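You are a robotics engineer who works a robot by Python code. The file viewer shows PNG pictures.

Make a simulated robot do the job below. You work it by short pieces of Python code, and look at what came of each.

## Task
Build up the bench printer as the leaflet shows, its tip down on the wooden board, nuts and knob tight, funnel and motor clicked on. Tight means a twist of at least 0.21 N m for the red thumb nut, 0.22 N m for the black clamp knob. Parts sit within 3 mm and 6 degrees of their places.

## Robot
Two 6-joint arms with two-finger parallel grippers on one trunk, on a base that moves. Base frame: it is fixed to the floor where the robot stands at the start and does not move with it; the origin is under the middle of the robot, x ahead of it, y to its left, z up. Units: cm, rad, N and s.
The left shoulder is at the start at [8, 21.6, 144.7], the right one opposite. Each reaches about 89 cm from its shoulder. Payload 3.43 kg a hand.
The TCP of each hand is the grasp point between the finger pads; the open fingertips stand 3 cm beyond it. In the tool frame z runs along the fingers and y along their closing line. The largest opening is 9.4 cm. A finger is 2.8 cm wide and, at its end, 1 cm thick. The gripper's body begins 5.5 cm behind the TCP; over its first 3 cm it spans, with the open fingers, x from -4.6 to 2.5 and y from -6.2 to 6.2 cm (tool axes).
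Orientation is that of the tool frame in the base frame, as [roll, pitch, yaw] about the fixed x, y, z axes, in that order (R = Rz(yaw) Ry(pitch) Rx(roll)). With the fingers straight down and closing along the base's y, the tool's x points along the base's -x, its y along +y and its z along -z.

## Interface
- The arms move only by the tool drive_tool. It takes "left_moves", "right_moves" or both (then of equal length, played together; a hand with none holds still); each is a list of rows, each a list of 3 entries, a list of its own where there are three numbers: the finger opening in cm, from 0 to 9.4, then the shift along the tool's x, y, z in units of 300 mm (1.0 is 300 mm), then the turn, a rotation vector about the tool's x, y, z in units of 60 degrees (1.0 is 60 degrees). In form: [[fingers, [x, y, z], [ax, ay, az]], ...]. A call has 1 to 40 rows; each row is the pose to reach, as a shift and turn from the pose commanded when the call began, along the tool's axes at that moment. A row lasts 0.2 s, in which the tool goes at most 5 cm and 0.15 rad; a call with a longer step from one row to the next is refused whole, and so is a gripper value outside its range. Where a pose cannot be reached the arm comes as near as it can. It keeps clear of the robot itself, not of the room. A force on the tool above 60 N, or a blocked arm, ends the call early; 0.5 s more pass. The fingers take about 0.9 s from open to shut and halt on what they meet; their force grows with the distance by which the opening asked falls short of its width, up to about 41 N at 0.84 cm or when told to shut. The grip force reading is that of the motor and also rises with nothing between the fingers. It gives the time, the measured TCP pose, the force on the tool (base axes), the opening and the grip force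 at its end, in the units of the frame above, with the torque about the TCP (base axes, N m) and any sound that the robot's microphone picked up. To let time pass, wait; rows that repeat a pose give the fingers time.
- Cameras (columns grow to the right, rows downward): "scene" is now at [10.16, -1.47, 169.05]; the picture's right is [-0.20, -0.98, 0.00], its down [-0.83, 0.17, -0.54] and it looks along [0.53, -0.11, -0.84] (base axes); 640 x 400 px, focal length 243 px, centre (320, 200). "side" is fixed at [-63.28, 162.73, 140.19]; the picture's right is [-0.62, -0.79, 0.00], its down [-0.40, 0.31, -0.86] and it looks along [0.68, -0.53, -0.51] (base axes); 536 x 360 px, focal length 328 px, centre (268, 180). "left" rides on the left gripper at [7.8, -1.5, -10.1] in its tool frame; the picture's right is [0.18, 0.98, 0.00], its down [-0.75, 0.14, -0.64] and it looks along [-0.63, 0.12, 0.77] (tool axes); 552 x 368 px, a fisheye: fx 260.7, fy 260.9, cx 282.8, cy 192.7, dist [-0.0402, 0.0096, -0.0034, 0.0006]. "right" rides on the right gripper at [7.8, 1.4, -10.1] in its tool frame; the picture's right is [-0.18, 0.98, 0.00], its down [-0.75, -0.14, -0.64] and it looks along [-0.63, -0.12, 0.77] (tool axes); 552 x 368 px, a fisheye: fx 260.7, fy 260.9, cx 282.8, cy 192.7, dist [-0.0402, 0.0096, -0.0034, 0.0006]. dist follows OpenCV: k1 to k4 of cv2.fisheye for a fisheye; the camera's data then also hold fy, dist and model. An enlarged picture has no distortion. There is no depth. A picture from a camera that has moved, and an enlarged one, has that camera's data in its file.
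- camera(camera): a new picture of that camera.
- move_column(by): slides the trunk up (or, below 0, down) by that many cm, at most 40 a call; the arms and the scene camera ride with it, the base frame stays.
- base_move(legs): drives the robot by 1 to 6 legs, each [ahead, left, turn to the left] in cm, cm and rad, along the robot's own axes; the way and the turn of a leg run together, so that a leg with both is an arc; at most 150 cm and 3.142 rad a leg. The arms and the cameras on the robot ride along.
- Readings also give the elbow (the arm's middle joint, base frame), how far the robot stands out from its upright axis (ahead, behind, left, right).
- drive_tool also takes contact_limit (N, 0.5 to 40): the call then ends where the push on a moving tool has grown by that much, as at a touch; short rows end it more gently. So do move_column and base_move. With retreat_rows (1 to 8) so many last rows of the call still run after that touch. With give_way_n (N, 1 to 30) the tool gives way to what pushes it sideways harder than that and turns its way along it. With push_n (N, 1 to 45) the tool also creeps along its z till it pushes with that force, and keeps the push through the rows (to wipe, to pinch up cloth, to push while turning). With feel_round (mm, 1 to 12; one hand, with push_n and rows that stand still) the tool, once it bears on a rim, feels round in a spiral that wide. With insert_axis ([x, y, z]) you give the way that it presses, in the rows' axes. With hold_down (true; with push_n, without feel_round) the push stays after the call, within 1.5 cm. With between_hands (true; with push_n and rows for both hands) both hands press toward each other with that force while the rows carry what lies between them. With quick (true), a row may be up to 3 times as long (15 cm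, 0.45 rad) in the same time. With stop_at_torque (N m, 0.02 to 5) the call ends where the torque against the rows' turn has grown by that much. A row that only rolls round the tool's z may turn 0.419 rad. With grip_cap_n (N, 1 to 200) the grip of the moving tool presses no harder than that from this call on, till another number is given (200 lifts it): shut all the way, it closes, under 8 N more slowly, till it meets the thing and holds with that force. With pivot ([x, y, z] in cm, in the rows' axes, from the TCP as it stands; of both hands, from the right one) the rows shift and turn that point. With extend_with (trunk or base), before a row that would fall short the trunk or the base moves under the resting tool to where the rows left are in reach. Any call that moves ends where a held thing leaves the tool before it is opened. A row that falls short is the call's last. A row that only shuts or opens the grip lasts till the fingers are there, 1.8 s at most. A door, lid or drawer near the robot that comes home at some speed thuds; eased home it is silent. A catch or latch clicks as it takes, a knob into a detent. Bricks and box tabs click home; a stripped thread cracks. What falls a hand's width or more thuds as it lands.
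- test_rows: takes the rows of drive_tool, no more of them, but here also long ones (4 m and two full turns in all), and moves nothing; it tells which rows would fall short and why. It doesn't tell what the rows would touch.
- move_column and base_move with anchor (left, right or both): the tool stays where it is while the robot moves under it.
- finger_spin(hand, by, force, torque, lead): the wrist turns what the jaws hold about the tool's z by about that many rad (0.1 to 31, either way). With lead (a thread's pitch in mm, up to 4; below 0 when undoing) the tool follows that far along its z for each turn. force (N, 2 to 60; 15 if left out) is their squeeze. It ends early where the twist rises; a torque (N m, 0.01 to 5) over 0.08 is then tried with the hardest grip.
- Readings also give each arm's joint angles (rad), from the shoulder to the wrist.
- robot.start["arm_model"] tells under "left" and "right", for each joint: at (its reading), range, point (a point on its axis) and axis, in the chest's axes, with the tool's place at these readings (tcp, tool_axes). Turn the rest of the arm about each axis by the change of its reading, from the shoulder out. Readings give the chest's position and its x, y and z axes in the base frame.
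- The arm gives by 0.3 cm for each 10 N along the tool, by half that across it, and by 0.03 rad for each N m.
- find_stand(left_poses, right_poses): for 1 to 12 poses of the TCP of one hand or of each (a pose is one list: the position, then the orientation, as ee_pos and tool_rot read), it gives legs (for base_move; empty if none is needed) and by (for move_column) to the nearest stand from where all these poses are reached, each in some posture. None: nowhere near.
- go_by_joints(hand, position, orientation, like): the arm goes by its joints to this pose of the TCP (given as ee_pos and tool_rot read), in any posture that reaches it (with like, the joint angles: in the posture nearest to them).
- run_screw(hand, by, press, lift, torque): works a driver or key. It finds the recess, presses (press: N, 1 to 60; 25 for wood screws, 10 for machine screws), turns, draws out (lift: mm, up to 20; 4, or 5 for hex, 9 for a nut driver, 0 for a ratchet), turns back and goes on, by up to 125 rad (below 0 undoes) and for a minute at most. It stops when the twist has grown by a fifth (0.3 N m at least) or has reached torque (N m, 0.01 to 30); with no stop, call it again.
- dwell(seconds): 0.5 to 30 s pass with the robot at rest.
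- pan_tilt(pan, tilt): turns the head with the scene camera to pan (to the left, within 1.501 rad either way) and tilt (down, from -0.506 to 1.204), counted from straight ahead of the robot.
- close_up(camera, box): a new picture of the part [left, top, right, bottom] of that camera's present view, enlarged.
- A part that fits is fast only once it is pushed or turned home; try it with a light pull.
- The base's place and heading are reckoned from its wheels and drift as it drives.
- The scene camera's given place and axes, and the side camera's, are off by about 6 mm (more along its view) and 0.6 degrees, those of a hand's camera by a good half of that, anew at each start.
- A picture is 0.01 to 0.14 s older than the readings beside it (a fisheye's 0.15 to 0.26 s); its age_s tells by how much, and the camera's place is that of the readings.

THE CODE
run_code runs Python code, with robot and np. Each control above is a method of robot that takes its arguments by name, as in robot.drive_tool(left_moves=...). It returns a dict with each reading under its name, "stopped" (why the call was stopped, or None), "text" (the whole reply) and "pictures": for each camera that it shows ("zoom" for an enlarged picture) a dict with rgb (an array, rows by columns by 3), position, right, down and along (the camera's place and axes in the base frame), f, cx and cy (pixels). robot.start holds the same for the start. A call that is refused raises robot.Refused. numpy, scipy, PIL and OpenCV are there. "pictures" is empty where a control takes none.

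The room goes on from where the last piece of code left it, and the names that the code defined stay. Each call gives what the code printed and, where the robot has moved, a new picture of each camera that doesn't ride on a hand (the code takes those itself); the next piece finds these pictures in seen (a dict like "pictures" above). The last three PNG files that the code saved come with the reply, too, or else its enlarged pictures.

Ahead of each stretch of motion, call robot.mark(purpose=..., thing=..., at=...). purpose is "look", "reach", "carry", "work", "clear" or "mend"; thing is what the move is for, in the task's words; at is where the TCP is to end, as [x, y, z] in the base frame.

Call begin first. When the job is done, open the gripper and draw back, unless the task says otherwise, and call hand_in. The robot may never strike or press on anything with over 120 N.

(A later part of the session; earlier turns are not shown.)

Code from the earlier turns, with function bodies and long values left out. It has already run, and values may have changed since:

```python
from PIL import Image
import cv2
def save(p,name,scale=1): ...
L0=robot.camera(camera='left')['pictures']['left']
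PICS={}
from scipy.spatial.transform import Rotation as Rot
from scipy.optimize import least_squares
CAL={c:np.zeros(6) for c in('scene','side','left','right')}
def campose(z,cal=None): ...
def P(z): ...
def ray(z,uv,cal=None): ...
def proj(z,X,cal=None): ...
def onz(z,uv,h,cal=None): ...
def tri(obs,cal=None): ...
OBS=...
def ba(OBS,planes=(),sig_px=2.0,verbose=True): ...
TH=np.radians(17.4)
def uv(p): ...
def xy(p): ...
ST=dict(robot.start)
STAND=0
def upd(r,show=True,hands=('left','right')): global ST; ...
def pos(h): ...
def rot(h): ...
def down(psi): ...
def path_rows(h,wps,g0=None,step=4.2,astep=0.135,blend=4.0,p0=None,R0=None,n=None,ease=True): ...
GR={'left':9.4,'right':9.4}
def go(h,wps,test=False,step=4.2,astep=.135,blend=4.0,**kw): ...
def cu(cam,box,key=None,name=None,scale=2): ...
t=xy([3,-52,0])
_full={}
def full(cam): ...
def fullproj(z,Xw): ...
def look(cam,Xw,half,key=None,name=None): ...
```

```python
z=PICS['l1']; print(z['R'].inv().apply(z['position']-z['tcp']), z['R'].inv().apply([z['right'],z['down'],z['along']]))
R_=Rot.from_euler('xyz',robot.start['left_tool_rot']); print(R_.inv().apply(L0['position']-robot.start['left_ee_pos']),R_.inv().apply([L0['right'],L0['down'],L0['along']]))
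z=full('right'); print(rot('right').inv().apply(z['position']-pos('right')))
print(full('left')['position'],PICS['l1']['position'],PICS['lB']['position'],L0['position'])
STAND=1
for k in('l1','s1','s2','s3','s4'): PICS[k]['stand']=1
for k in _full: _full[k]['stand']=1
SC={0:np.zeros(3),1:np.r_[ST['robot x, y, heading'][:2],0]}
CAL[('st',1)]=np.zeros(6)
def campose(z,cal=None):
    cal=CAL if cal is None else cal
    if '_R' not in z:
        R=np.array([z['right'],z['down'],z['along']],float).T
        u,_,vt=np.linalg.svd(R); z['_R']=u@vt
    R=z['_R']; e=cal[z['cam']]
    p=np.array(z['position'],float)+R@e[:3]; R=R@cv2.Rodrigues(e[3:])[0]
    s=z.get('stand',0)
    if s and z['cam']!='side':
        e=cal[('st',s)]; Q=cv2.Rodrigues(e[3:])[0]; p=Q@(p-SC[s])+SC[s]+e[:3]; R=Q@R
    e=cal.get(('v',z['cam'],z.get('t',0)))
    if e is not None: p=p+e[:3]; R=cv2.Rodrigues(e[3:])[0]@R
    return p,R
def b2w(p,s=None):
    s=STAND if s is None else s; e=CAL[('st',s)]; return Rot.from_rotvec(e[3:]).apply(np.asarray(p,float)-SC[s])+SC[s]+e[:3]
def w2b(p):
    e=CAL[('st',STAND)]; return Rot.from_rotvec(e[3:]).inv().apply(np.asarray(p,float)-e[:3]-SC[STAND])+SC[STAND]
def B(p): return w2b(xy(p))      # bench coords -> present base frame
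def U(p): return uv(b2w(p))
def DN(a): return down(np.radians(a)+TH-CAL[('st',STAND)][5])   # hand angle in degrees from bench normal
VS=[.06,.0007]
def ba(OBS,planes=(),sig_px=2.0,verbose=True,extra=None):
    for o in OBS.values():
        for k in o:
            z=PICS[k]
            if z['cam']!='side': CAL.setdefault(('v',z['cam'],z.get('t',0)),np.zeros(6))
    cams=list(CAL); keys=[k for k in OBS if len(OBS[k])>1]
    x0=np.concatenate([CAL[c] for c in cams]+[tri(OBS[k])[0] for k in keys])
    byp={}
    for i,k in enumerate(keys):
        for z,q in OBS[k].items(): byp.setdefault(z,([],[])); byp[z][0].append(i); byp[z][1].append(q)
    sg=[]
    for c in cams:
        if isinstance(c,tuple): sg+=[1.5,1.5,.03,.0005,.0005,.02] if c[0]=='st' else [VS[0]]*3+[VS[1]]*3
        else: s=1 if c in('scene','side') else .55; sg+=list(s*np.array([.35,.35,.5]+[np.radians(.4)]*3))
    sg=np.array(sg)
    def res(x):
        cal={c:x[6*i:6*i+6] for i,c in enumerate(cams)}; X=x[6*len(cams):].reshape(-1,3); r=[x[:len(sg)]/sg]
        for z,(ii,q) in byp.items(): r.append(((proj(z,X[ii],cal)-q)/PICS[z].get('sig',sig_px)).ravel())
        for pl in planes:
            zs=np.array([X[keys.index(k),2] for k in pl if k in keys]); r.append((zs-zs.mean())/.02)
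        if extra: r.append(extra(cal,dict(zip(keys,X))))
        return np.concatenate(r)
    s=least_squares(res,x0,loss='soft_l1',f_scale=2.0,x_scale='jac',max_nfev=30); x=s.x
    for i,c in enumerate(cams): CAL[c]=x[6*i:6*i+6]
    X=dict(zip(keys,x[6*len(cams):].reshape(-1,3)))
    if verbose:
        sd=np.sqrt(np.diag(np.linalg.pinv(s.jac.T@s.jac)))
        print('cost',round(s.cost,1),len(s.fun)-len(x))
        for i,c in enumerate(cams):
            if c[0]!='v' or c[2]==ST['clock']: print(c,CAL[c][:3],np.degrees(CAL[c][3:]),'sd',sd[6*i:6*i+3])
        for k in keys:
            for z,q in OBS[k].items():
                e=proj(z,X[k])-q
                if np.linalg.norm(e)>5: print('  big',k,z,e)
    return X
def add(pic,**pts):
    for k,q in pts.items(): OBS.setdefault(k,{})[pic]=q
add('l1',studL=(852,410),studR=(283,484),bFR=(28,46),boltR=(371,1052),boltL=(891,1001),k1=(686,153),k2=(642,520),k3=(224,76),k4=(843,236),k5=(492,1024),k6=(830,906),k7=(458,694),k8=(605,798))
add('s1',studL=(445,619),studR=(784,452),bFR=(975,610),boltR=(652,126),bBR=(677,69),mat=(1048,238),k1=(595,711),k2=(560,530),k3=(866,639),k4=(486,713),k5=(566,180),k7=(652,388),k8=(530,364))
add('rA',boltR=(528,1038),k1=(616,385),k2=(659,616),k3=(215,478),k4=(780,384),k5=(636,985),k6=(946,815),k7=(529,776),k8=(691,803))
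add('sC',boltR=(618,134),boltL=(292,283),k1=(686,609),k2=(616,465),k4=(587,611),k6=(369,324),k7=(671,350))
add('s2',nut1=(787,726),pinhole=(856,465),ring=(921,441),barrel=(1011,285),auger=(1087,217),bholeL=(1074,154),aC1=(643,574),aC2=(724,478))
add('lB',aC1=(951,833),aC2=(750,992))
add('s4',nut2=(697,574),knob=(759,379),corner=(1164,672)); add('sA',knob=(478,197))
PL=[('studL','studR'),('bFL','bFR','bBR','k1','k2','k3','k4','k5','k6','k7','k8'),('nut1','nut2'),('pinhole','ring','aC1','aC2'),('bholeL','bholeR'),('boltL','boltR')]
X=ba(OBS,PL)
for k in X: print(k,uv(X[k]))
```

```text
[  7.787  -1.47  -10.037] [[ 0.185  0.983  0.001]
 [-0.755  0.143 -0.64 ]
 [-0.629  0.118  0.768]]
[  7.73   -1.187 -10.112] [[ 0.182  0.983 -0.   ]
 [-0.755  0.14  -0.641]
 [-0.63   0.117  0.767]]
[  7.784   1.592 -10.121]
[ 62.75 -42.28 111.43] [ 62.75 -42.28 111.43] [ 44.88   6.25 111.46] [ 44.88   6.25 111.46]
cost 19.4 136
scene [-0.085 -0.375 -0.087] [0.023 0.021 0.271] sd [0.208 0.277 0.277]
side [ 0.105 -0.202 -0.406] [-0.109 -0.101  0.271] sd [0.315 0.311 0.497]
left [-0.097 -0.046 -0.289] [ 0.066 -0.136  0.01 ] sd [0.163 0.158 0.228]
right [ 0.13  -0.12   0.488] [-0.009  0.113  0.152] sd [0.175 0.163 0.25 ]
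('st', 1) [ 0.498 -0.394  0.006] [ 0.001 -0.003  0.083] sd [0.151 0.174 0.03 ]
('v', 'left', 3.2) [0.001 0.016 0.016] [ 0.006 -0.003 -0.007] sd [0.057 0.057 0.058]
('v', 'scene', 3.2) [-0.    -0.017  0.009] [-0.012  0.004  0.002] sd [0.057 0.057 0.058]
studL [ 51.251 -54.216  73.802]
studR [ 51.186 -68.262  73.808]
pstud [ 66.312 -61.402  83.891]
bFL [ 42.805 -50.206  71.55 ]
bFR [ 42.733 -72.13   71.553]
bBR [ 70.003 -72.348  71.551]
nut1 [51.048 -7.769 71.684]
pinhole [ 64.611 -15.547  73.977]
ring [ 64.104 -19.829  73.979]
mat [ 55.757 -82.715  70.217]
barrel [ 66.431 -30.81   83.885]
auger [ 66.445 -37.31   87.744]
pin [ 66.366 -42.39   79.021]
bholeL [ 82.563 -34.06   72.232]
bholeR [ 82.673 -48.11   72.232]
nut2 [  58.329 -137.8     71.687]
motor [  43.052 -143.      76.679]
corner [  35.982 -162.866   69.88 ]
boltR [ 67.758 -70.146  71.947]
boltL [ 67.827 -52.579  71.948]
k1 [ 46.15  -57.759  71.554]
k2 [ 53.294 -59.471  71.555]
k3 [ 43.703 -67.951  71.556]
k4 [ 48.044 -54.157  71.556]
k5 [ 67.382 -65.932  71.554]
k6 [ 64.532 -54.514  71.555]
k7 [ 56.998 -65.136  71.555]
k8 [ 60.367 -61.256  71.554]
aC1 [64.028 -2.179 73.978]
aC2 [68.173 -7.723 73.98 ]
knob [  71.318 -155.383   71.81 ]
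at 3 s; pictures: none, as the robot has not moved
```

```python
VS=[.11,.001]
cu('left',[165,115,225,215],'lf94a'); cu('left',[345,140,415,230],'lf94b'); cu('left',[165,105,415,250],'lf94')
cu('right',[145,140,215,230],'rf94a'); cu('right',[350,110,420,210],'rf94b'); cu('right',[145,105,420,250],'rf94')
t=B([76.6,-41.2,100])
robot.mark(purpose='reach',thing='wooden board',at=B([76.6,-41.2,75.5]).tolist())
go('left',[(t,DN(-90),4.0)]); print(t)
z=look('left',B([80,-41.2,72]),14,'l2','a.png'); print(z['R'].inv().apply(z['position']-z['tcp']))
z=look('left',B([68,-36,80]),11,'l2b','b.png')
save(PICS['lf94'],'c.png',2)
```

```text
clock: 5.9 | left_ee_pos: [84.82, -16.29, 99.7] | left_tool_rot: [-3.137, -0.001, 1.878] | left_contact_force: [-0.5, -0.5, -0.5] | left_ft_torque: [-0.02, 0.0, -0.02] | left_gripper_width: 4.0 | left_finger_force: 0.1 | left joints allow a turn about the tool's z of: [1.571, -4.363] | trunk travel left (down, up): [-77.8, 6.2] | robot x, y, heading: [18.06, -48.7, 0.0] | chest position: [18.1, -48.63, 144.64]
[ 84.969 -16.109  99.99 ]
[  7.657  -1.366 -10.116]
at 6 s; pictures: scene, side, a.png, b.png, c.png
```

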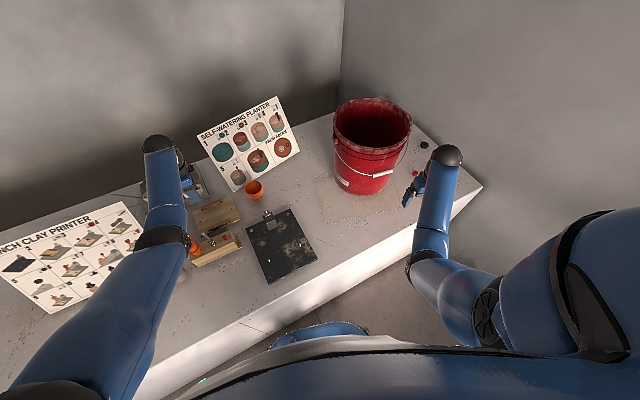

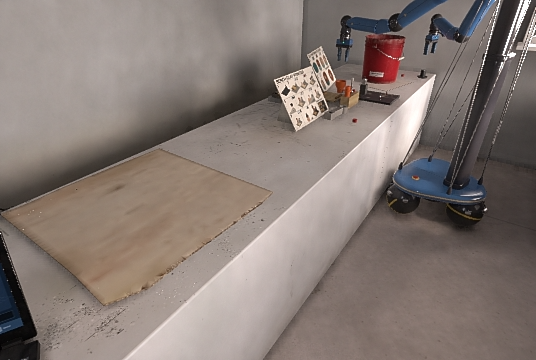

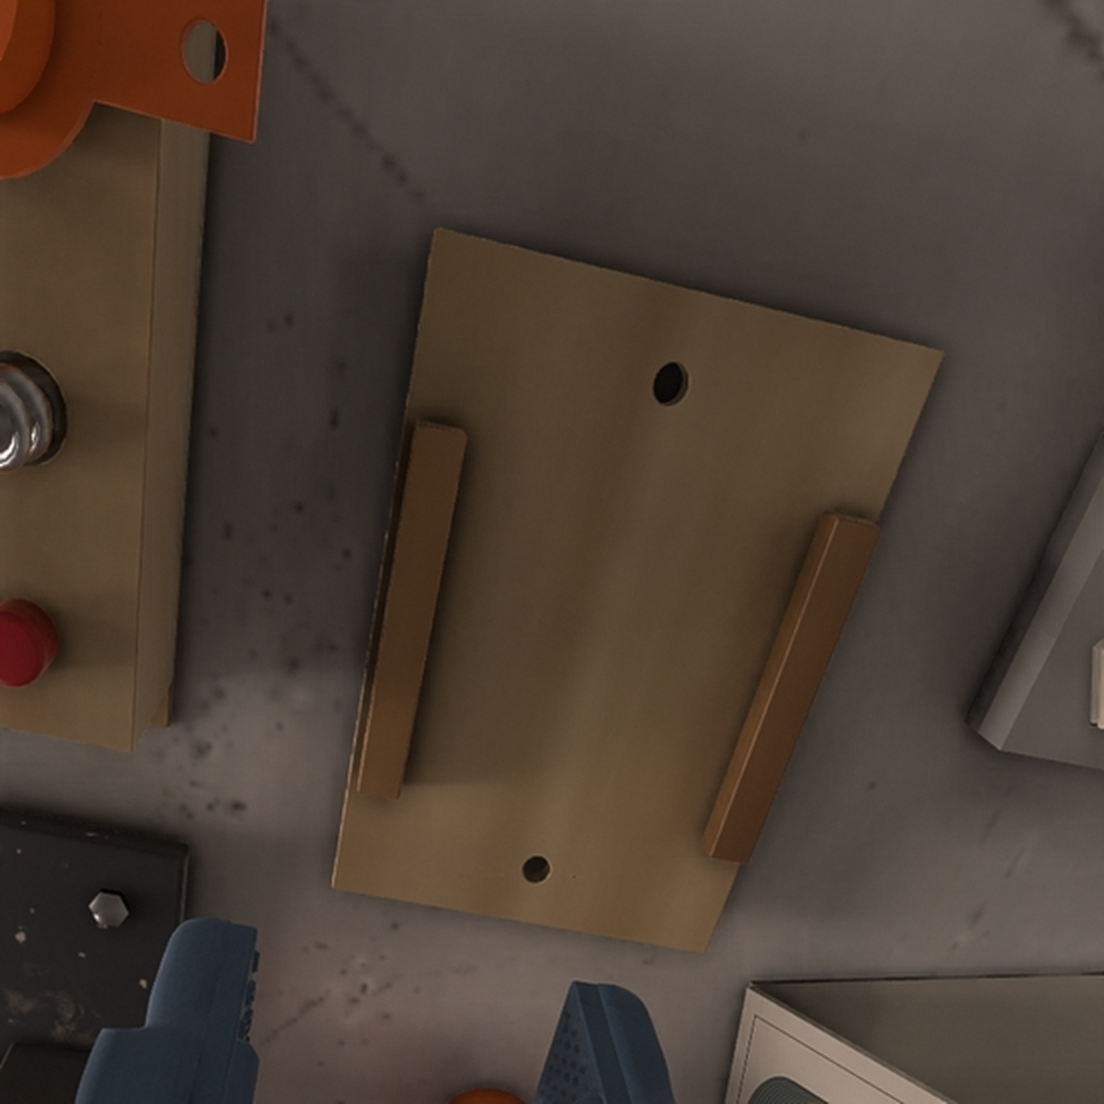

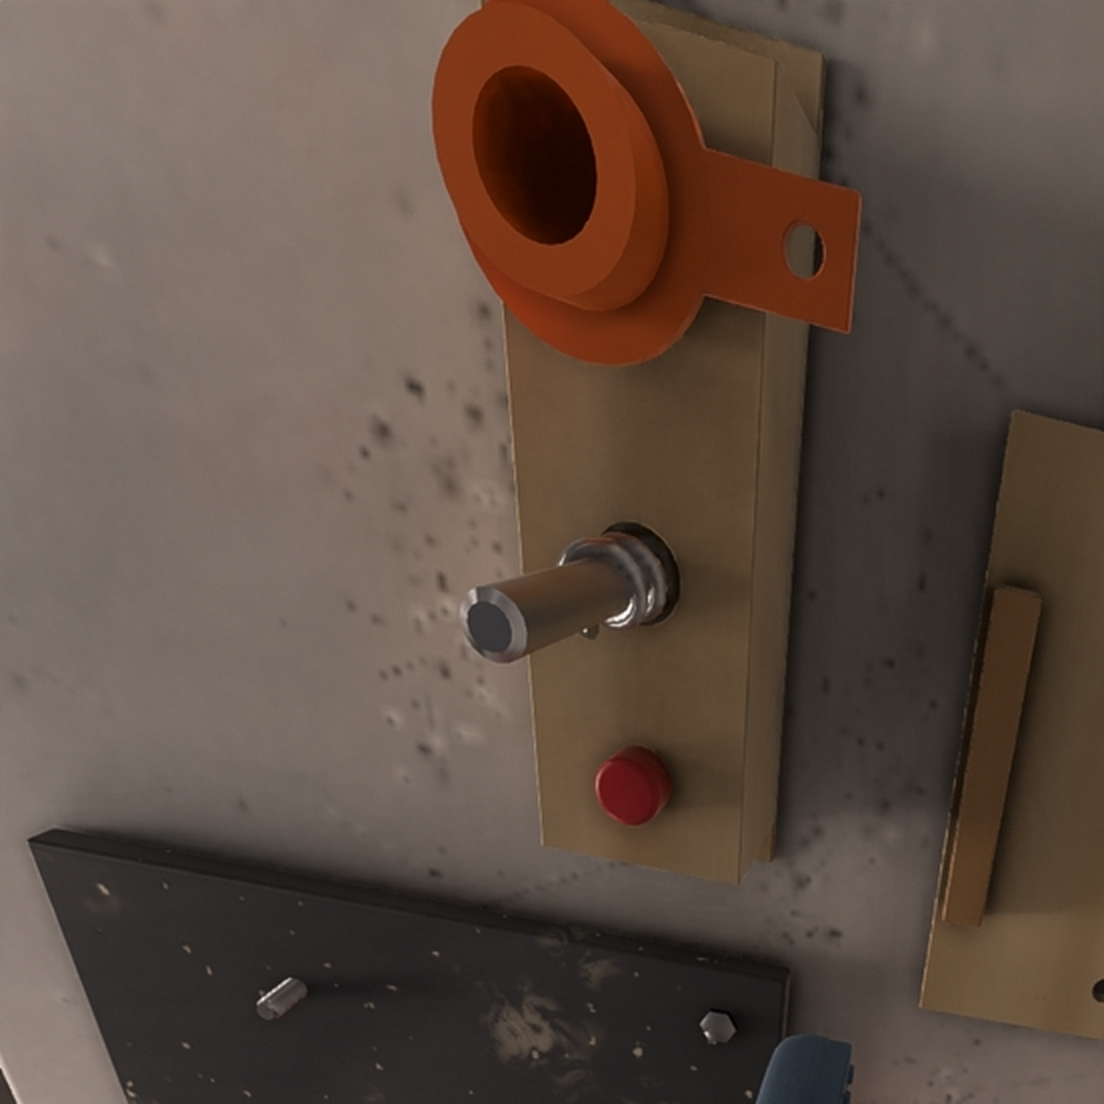

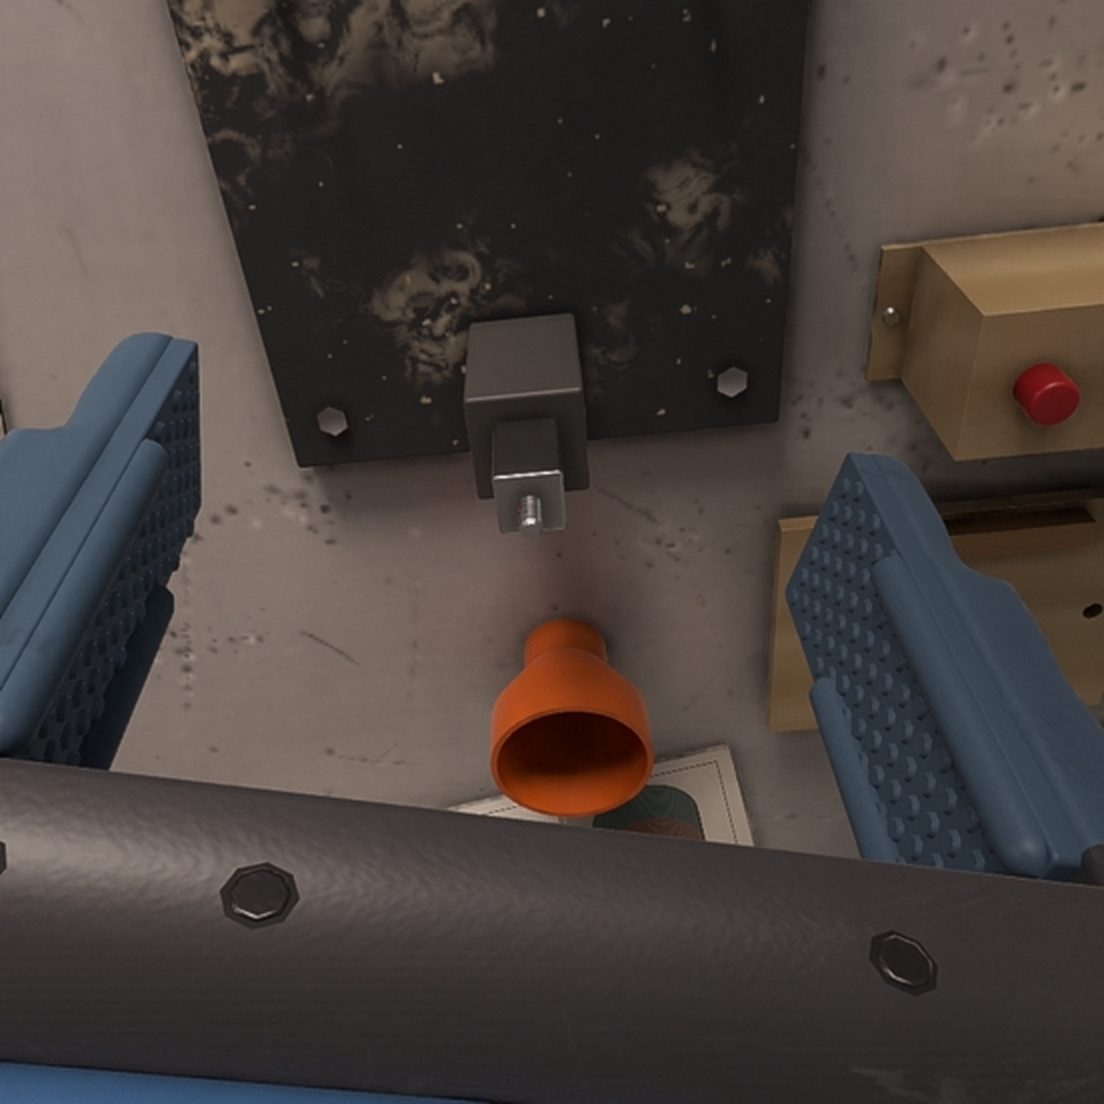

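```python
z=cu('left',[215,120,355,215],'lf40','a.png')
a=np.hstack([PICS['lf94a']['rgb'],PICS['lf94b']['rgb']]); Image.fromarray(a).resize((2208*3//4,1104*3//4),Image.LANCZOS).save('b.png')
z=cu('scene',[185,175,325,290],'s5','c.png')
```

```text
at 6 s; pictures: a.png, b.png, c.png
```

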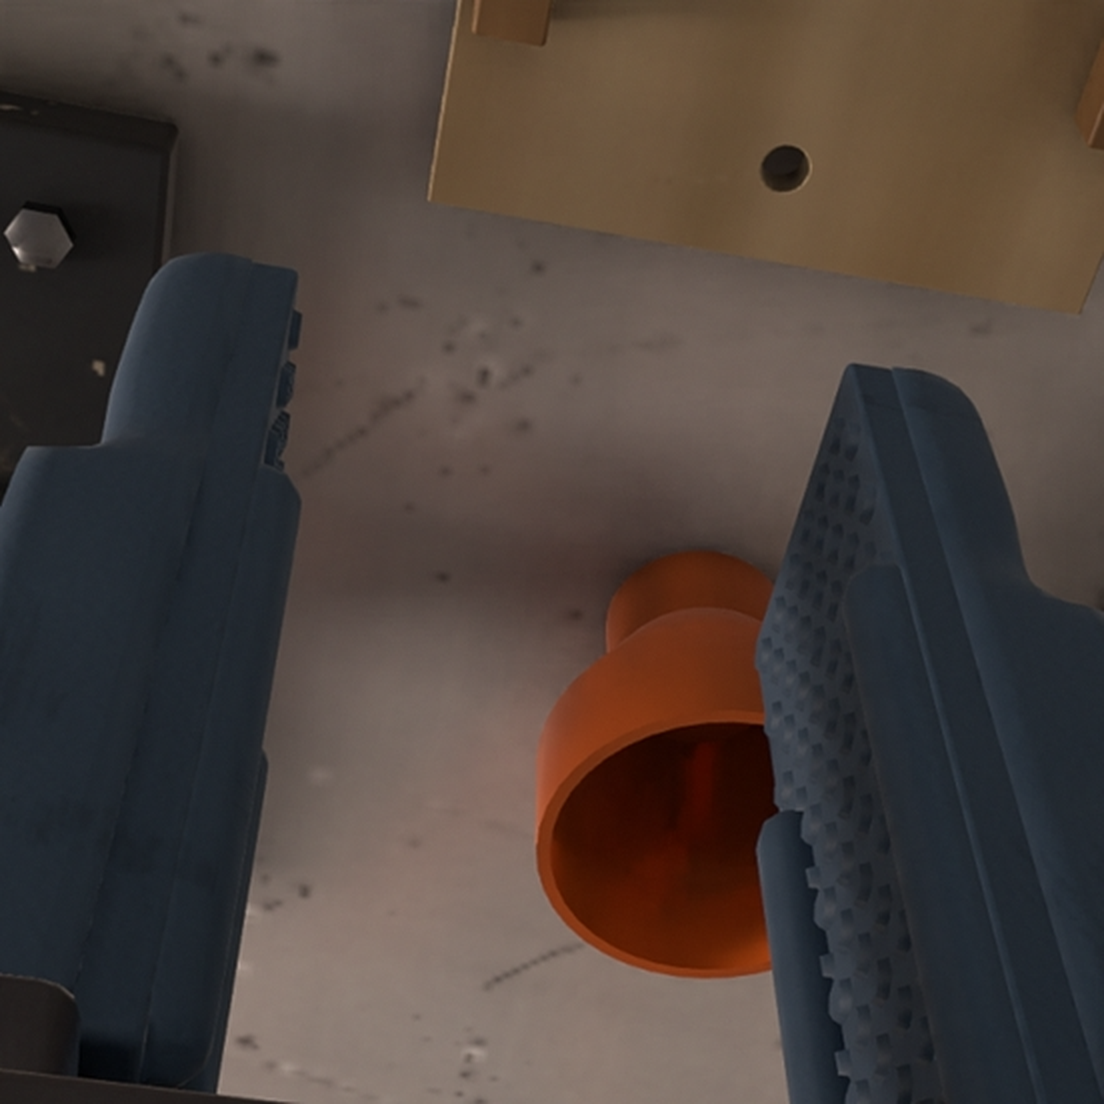

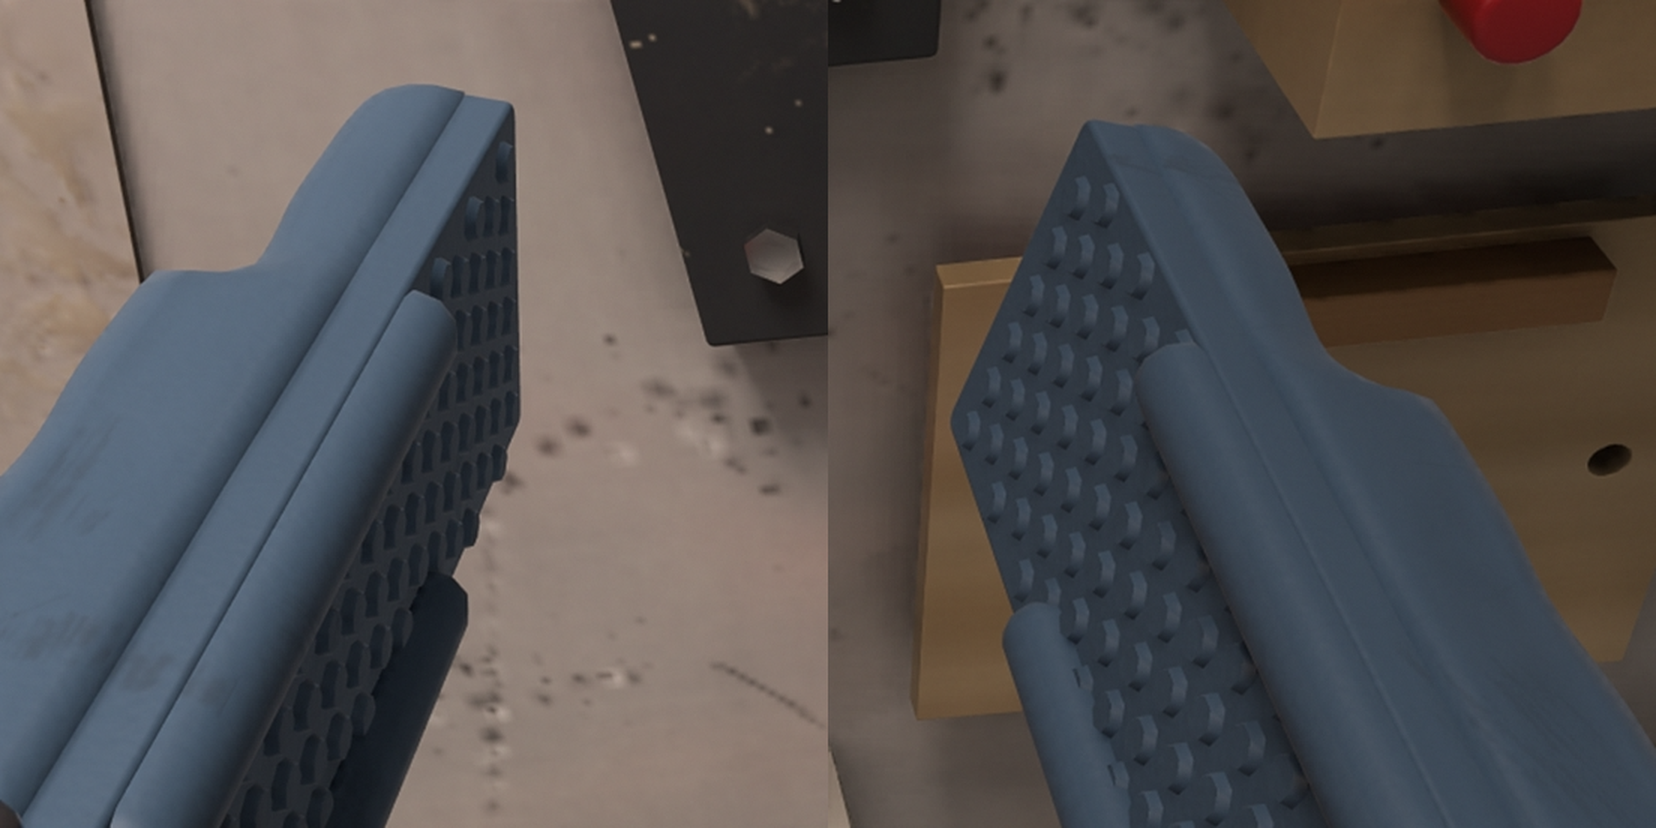

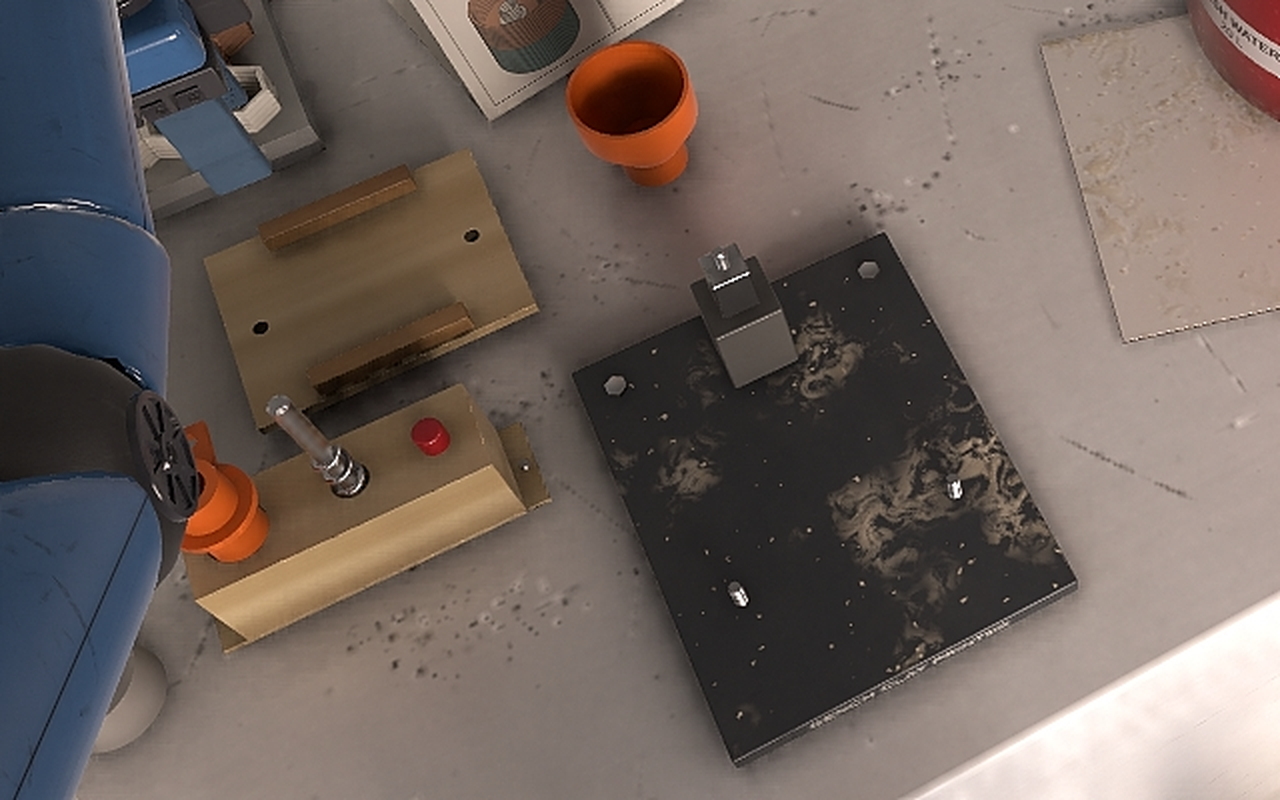

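```python
NOMP={'left':np.array([7.76,-1.45,-10.1]),'right':np.array([7.8,1.44,-10.1])}
def camR(z):
    R=np.array([z['right'],z['down'],z['along']],float).T; u,_,vt=np.linalg.svd(R); return Rot.from_matrix(u@vt)
for k,z in PICS.items():
    if z['cam'] in NOMP and 'tcp' not in z:
        z['tcp']=np.array(robot.start[z['cam']+'_ee_pos']); z['R']=Rot.from_euler('xyz',robot.start[z['cam']+'_tool_rot'])
NOMR={}
def nominal():
    for h in NOMP:
        v={z.get('t',0):z['R'].inv()*camR(z) for z in PICS.values() if z['cam']==h}
        NOMR[h]=Rot.concatenate(list(v.values())).mean()
    for z in PICS.values():
        if z['cam'] in NOMP:
            z.setdefault('pos0',np.array(z['position'])); z['position']=(z['pos0']+z['tcp']+z['R'].apply(NOMP[z['cam']]))/2
nominal()
def camtool(h,cal=None):
    e=(CAL if cal is None else cal)[h]; R=NOMR[h].as_matrix()
    return NOMP[h]+R@e[:3],R@cv2.Rodrigues(e[3:])[0]
def tproj(z,Xt,cal=None):
    z=P(z); p,R=camtool(z['cam'],cal); c=(np.asarray(Xt,float)-p)@R
    return 2*np.stack([z['f']*c[...,0]/c[...,2]+z['cx'],z['f']*c[...,1]/c[...,2]+z['cy']],-1)
def tonz(z,q,h,ax=2):
    z=P(z); p,R=camtool(z['cam']); d=R@np.array([(q[0]/2-z['cx'])/z['f'],(q[1]/2-z['cy'])/z['f'],1]); return p+d*(h-p[ax])/d[ax]
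FO=[('lf94a',9.4,1,-1,(685,136)),('lf94a',9.4,-1,-1,(695,557)),('lf94b',9.4,1,1,(345,159)),('lf94b',9.4,-1,1,(163,557)),('lf40',4.0,1,-1,(298,269)),('lf40',4.0,1,1,(848,362)),('lf40',4.0,-1,1,(754,652))]
add('l2',bholeL=(671,383),bholeR=(537,869),boltL=(108,909),wNL=(435,227),wFL=(944,351),wFR=(706,952),wNR=(333,887),ear=(204,50))
add('l2b',barrel=(535,154),auger=(489,626),pin=(628,791),studL=(268,1010),boltL=(717,1027),ear=(804,250),k6=(638,1052),k1=(184,1024),k4=(209,971))
add('lf94',pstud=(531,528),boltR=(332,421),boltL=(733,381),pin=(1052,401),bholeR=(1092,611),wNR=(778,519),wFR=(770,731),bBR=(297,466))
add('s5',bholeL=(261,328),bholeR=(472,235),wNL=(258,428),wFL=(204,259),wFR=(470,150),wNR=(538,306),boltL=(615,385),boltR=(868,269),pstud=(719,256),auger=(277,405),pin=(427,431),studL=(734,589),bFL=(735,760),bFR=(1076,582),mat=(1125,342))
add('sB',wFL=(307,275),wFR=(627,141),wNR=(770,326),ear=(451,441),pstud=(1116,203)); add('s2',ear=(1014,248))
PL[4]=('bholeL','bholeR','wNL','wNR','wFL','wFR')
X=ba(OBS,PL)
for f in FO: print(f[:4],tonz(f[0],f[4],3.0))
```

```text
cost 351.3 217
scene [-0.169 -0.427 -0.047] [0.028 0.091 0.249] sd [0.196 0.253 0.265]
side [ 0.145 -0.254 -0.318] [-0.101 -0.084  0.267] sd [0.302 0.302 0.465]
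left [-0.156 -0.118 -0.326] [-0.098 -0.072  0.054] sd [0.124 0.146 0.184]
right [ 0.088 -0.119  0.351] [-0.086  0.075  0.177] sd [0.163 0.16  0.21 ]
('st', 1) [ 0.421 -0.407  0.007] [-0.001 -0.001  0.065] sd [0.159 0.175 0.03 ]
('v', 'left', 5.9) [-0.012  0.027 -0.054] [-0.007  0.013  0.049] sd [0.101 0.104 0.088]
('v', 'scene', 5.9) [0.024 0.008 0.012] [-0.003 -0.006  0.01 ] sd [0.094 0.092 0.099]
  big bholeR lf94 [-278.044   23.285]
  big k1 l2b [ 1.576 20.954]
  big wNR lf94 [2.175 8.597]
('lf94a', 9.4, 1, -1) [ 1.362 -4.928  3.   ]
('lf94a', 9.4, -1, -1) [-1.396 -4.917  3.   ]
('lf94b', 9.4, 1, 1) [1.353 4.736 3.   ]
('lf94b', 9.4, -1, 1) [-1.38   4.733  3.   ]
('lf40', 4.0, 1, -1) [ 1.361 -2.196  3.   ]
('lf40', 4.0, 1, 1) [1.359 2.018 3.   ]
('lf40', 4.0, -1, 1) [-1.459  2.013  3.   ]
at 6 s; pictures: none, as the robot has not moved
```

```python
OBS['bholeL']['lf94']=OBS['bholeR'].pop('lf94'); OBS['k1'].pop('l2b'); OBS['wNR'].pop('lf94')
def fextra(cal,X):
    r=[]
    for pic,w,sx,sy,q in FO:
        z=PICS[pic]; r.append((tproj(z,[sx*1.38,sy*(w/2+.11),3.0],cal)-q)/(2*z['f'])*15/.025)
    return np.concatenate(r)
X=ba(OBS,PL,extra=fextra)
for f in FO: print(f[:4],tonz(f[0],f[4],3.0))
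for k in X:
    if k[0]!='k' or k=='knob': print(k,uv(X[k]))
zb=X['bholeL'][2]
print([uv(onz('l2',q,zb+1.3)) for q in [(415,423),(466,432),(357,793),(399,799)]])
robot.mark(purpose='reach',thing='wooden board',at=B([76.6,-41.1,75.4]).tolist())
upd(robot.move_column(by=-19),hands=('left',))
z=look('left',B([80,-40,72]),10,'l3','a.png'); print(z['R'].inv().apply(z['position']-z['tcp']))
z=cu('side',[315,60,385,120],'d3','b.png')
```

```text
cost 32.5 227
scene [-0.181 -0.389 -0.03 ] [0.03  0.07  0.261] sd [0.186 0.241 0.195]
side [ 0.116 -0.201 -0.367] [-0.103 -0.09   0.275] sd [0.288 0.286 0.462]
left [-0.051 -0.108 -0.277] [-0.012 -0.097  0.04 ] sd [0.034 0.034 0.037]
right [ 0.111 -0.135  0.38 ] [-0.058  0.096  0.165] sd [0.157 0.148 0.165]
('st', 1) [ 0.409 -0.419  0.006] [ 0.   -0.    0.07] sd [0.154 0.162 0.03 ]
('v', 'left', 5.9) [-0.063  0.044 -0.034] [0.001 0.012 0.008] sd [0.09  0.094 0.085]
('v', 'scene', 5.9) [0.027 0.009 0.01 ] [-0.002 -0.008  0.007] sd [0.094 0.092 0.099]
('lf94a', 9.4, 1, -1) [ 1.38  -4.819  3.   ]
('lf94a', 9.4, -1, -1) [-1.366 -4.807  3.   ]
('lf94b', 9.4, 1, 1) [1.375 4.814 3.   ]
('lf94b', 9.4, -1, 1) [-1.346  4.809  3.   ]
('lf40', 4.0, 1, -1) [ 1.38  -2.095  3.   ]
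('lf40', 4.0, 1, 1) [1.379 2.105 3.   ]
('lf40', 4.0, -1, 1) [-1.427  2.099  3.   ]
studL [ 51.224 -54.213  73.807]
studR [ 51.148 -68.266  73.816]
pstud [ 66.182 -61.306  83.984]
bFL [ 42.782 -50.231  71.59 ]
bFR [ 42.688 -72.111  71.594]
bBR [ 69.963 -72.367  71.593]
nut1 [51.024 -7.817 71.696]
pinhole [ 64.572 -15.588  73.989]
ring [ 64.065 -19.863  73.991]
mat [ 55.716 -82.727  70.238]
barrel [ 66.427 -30.801  83.873]
auger [ 66.352 -37.347  87.822]
pin [ 66.33  -42.366  78.959]
bholeL [ 82.521 -34.102  72.247]
bholeR [ 82.623 -48.132  72.249]
nut2 [  58.28  -137.84    71.699]
motor [  43.002 -143.033   76.701]
corner [  35.923 -162.914   69.907]
boltR [ 67.68  -70.137  72.045]
boltL [ 67.747 -52.582  72.048]
aC1 [63.989 -2.236 73.99 ]
aC2 [68.132 -7.774 73.992]
knob [  71.245 -155.393   71.858]
wNL [ 75.538 -32.16   72.249]
wFL [ 89.495 -32.089  72.248]
wFR [ 89.554 -50.046  72.248]
wNR [ 75.633 -50.145  72.247]
ear [ 70.763 -30.873  81.309]
[array([ 75.796, -36.173,  73.547]), array([ 77.188, -36.115,  73.547]), array([ 75.89 , -46.225,  73.547]), array([ 77.272, -46.163,  73.547])]
clock: 8.7 | left_ee_pos: [84.83, -16.26, 80.71] | left_tool_rot: [-3.141, -0.003, 1.869] | left_contact_force: [0.2, -1.0, -0.6] | left_ft_torque: [0.03, 0.02, 0.01] | left_gripper_width: 4.0 | left_finger_force: 0.0 | trunk travel left (down, up): [-58.8, 25.2] | robot x, y, heading: [18.06, -48.7, 0.0] | chest position: [17.99, -48.74, 125.55]
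[ 7.637 -1.507 -9.966]
at 9 s; pictures: scene, side, a.png, b.png
```

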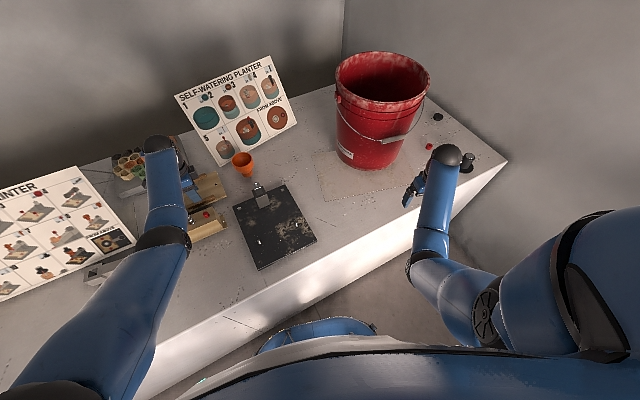

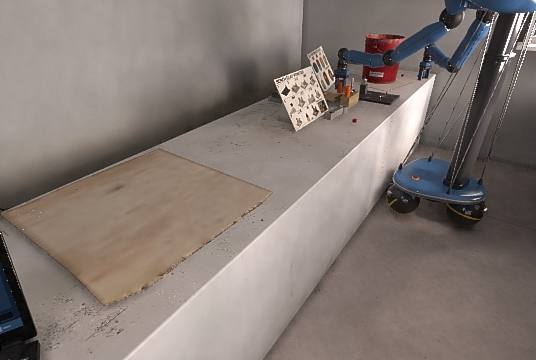

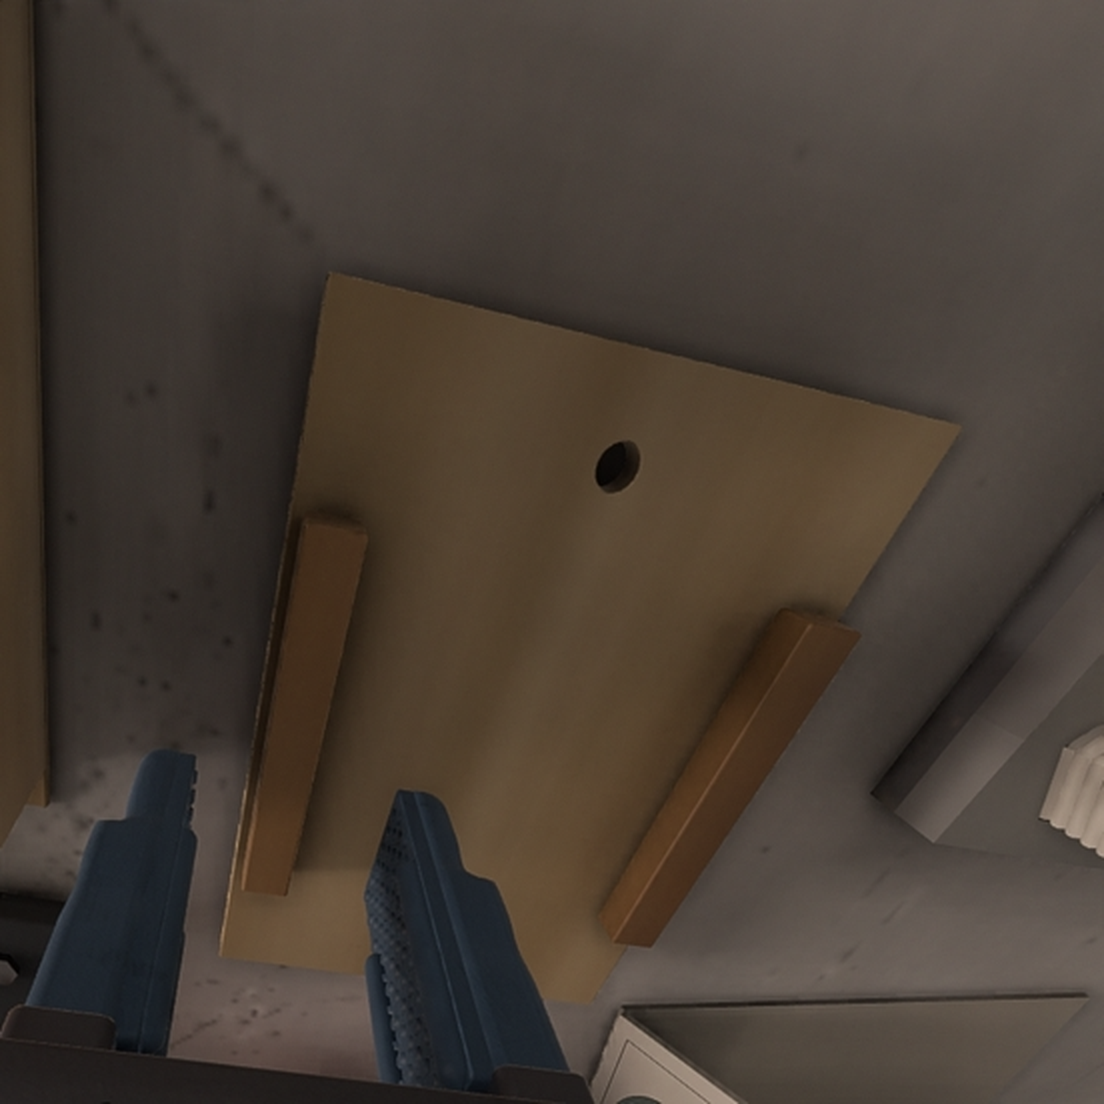

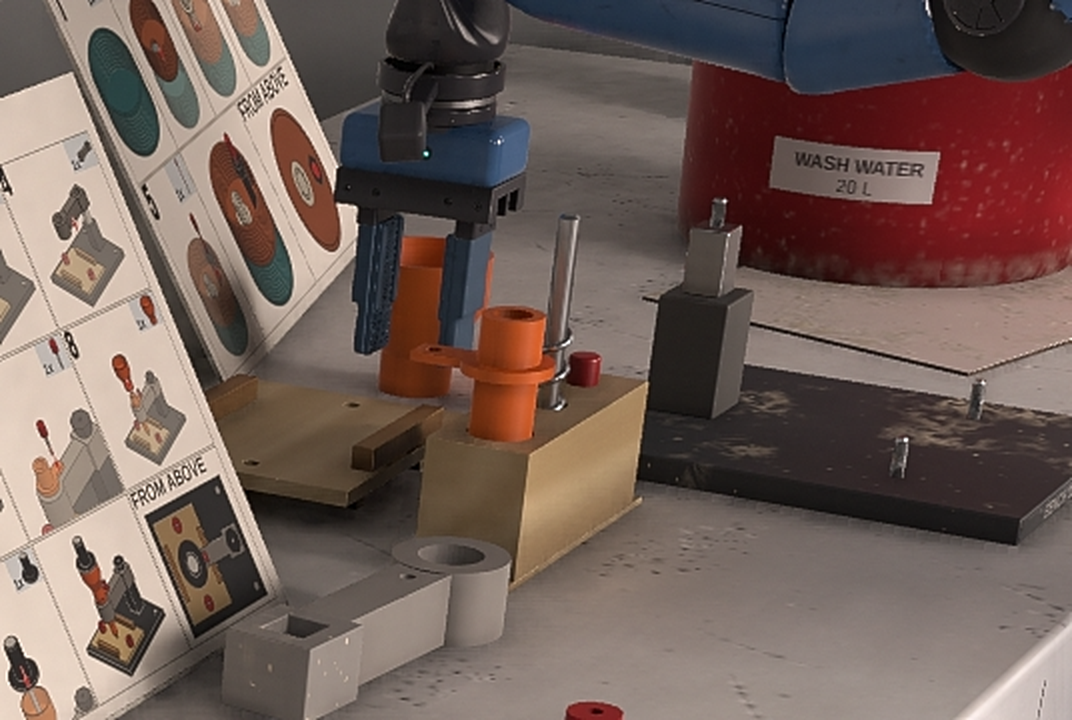

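```python
nominal()
add('l3',bholeL=(618,466),wNL=(329,272),wFL=(962,426),wFR=(591,1003),wNR=(220,955))
X=ba(OBS,PL,extra=fextra)
def toolpose(z):
    z=P(z); p,R=campose(z); pt,Rt=camtool(z['cam']); Rw=R@Rt.T; return p-Rw@pt,Rot.from_matrix(Rw)
def intool(z,Xw):
    p,R=toolpose(z); return R.inv().apply(np.asarray(Xw)-p)
for k in('bholeL','bholeR','wNL','wNR','wFL','wFR'): print(k,intool('l3',X[k]),uv(X[k]))
h=intool('l3',X['wNL'])[2]
print([tonz('l3',q,h-1.3) for q in [(303,522),(367,534),(242,889),(287,895)]])
print(uv(toolpose('l3')[0]),toolpose('l3')[1].as_euler('xyz'))
```

```text
cost 33.3 237
scene [-0.183 -0.4   -0.011] [0.015 0.083 0.255] sd [0.186 0.241 0.191]
side [ 0.111 -0.204 -0.378] [-0.114 -0.084  0.259] sd [0.285 0.283 0.455]
left [-0.044 -0.111 -0.28 ] [-0.007 -0.109  0.027] sd [0.034 0.033 0.037]
right [ 0.106 -0.143  0.389] [-0.053  0.09   0.161] sd [0.155 0.149 0.163]
('st', 1) [ 0.417 -0.402  0.007] [ 0.001 -0.001  0.072] sd [0.148 0.154 0.03 ]
('v', 'left', 8.7) [0.012 0.054 0.051] [ 0.003 -0.004  0.012] sd [0.075 0.077 0.084]
bholeL [7.225 6.152 8.512] [ 82.523 -34.112  72.21 ]
bholeR [-6.808  6.312  8.483] [ 82.617 -48.145  72.211]
wNL [ 9.142 -0.852  8.519] [ 75.527 -32.162  72.212]
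wNR [-8.845 -0.684  8.485] [ 75.612 -50.149  72.209]
wFL [ 9.253 13.105  8.512] [ 89.485 -32.116  72.21 ]
wFR [-8.684 13.255  8.476] [ 89.551 -50.054  72.21 ]
[array([ 5.098, -0.572,  7.219]), array([5.126, 0.847, 7.219]), array([-4.88 , -0.44 ,  7.219]), array([-4.855,  0.951,  7.219])]
[ 76.342 -41.324  80.711] [-3.141 -0.002  1.87 ]
at 9 s; pictures: none, as the robot has not moved
```

```python
def T(h,d=(0,0,0),w=(0,0,0),g=None):
    return (pos(h)+rot(h).apply(np.array(d,float)),rot(h)*Rot.from_rotvec(np.array(w,float)),g)
def drive(h,rows,**kw):
    r=robot.drive_tool(**{h+'_moves':rows},**kw); GR[h]=rows[-1][0]; return upd(r,hands=(h,))
def grab(h,wps,g=0,step=3.0,blend=2,**kw):
    rows=path_rows(h,wps,step=step,blend=blend); rows.append([g,rows[-1][1],rows[-1][2]]); return drive(h,rows,**kw)
robot.mark(purpose='reach',thing='wooden board',at=T('left',(.17,.2,5.3))[0].tolist())
grab('left',[T('left',(.17,.2,5.3),(0,0,-.01))])
z=look('left',B([80,-40,72]),8,'l4','a.png')
robot.mark(purpose='carry',thing='wooden board',at=B([45.2,-61.2,75.7]).tolist())
upd(robot.move_column(by=17),hands=('left',))
z=look('left',B([80,-40,89]),8,'l5','b.png')
z=cu('side',[315,45,385,105],'d4','c.png')
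```

```text
clock: 10.4 | left_ee_pos: [84.98, -15.88, 75.43] | left_tool_rot: [-3.14, -0.004, 1.886] | left_contact_force: [0.1, 0.1, 1.1] | left_ft_torque: [0.0, 0.01, -0.01] | left_gripper_width: 1.33 | left_finger_force: 41.0 | left joints allow a turn about the tool's z of: [1.571, -4.363] | trunk travel left (down, up): [-58.8, 25.2] | robot x, y, heading: [18.06, -48.7, 0.0] | chest position: [18.03, -48.74, 125.55]
clock: 13.1 | left_ee_pos: [85.03, -15.99, 92.36] | left_tool_rot: [-3.135, -0.002, 1.886] | left_contact_force: [-0.1, -0.1, -2.1] | left_ft_torque: [-0.03, 0.12, 0.01] | left_gripper_width: 1.33 | left_finger_force: 40.9 | trunk travel left (down, up): [-75.8, 8.2] | robot x, y, heading: [18.06, -48.7, 0.0] | chest position: [17.92, -48.67, 142.56]
at 13 s; pictures: scene, side, a.png, b.png, c.png
```

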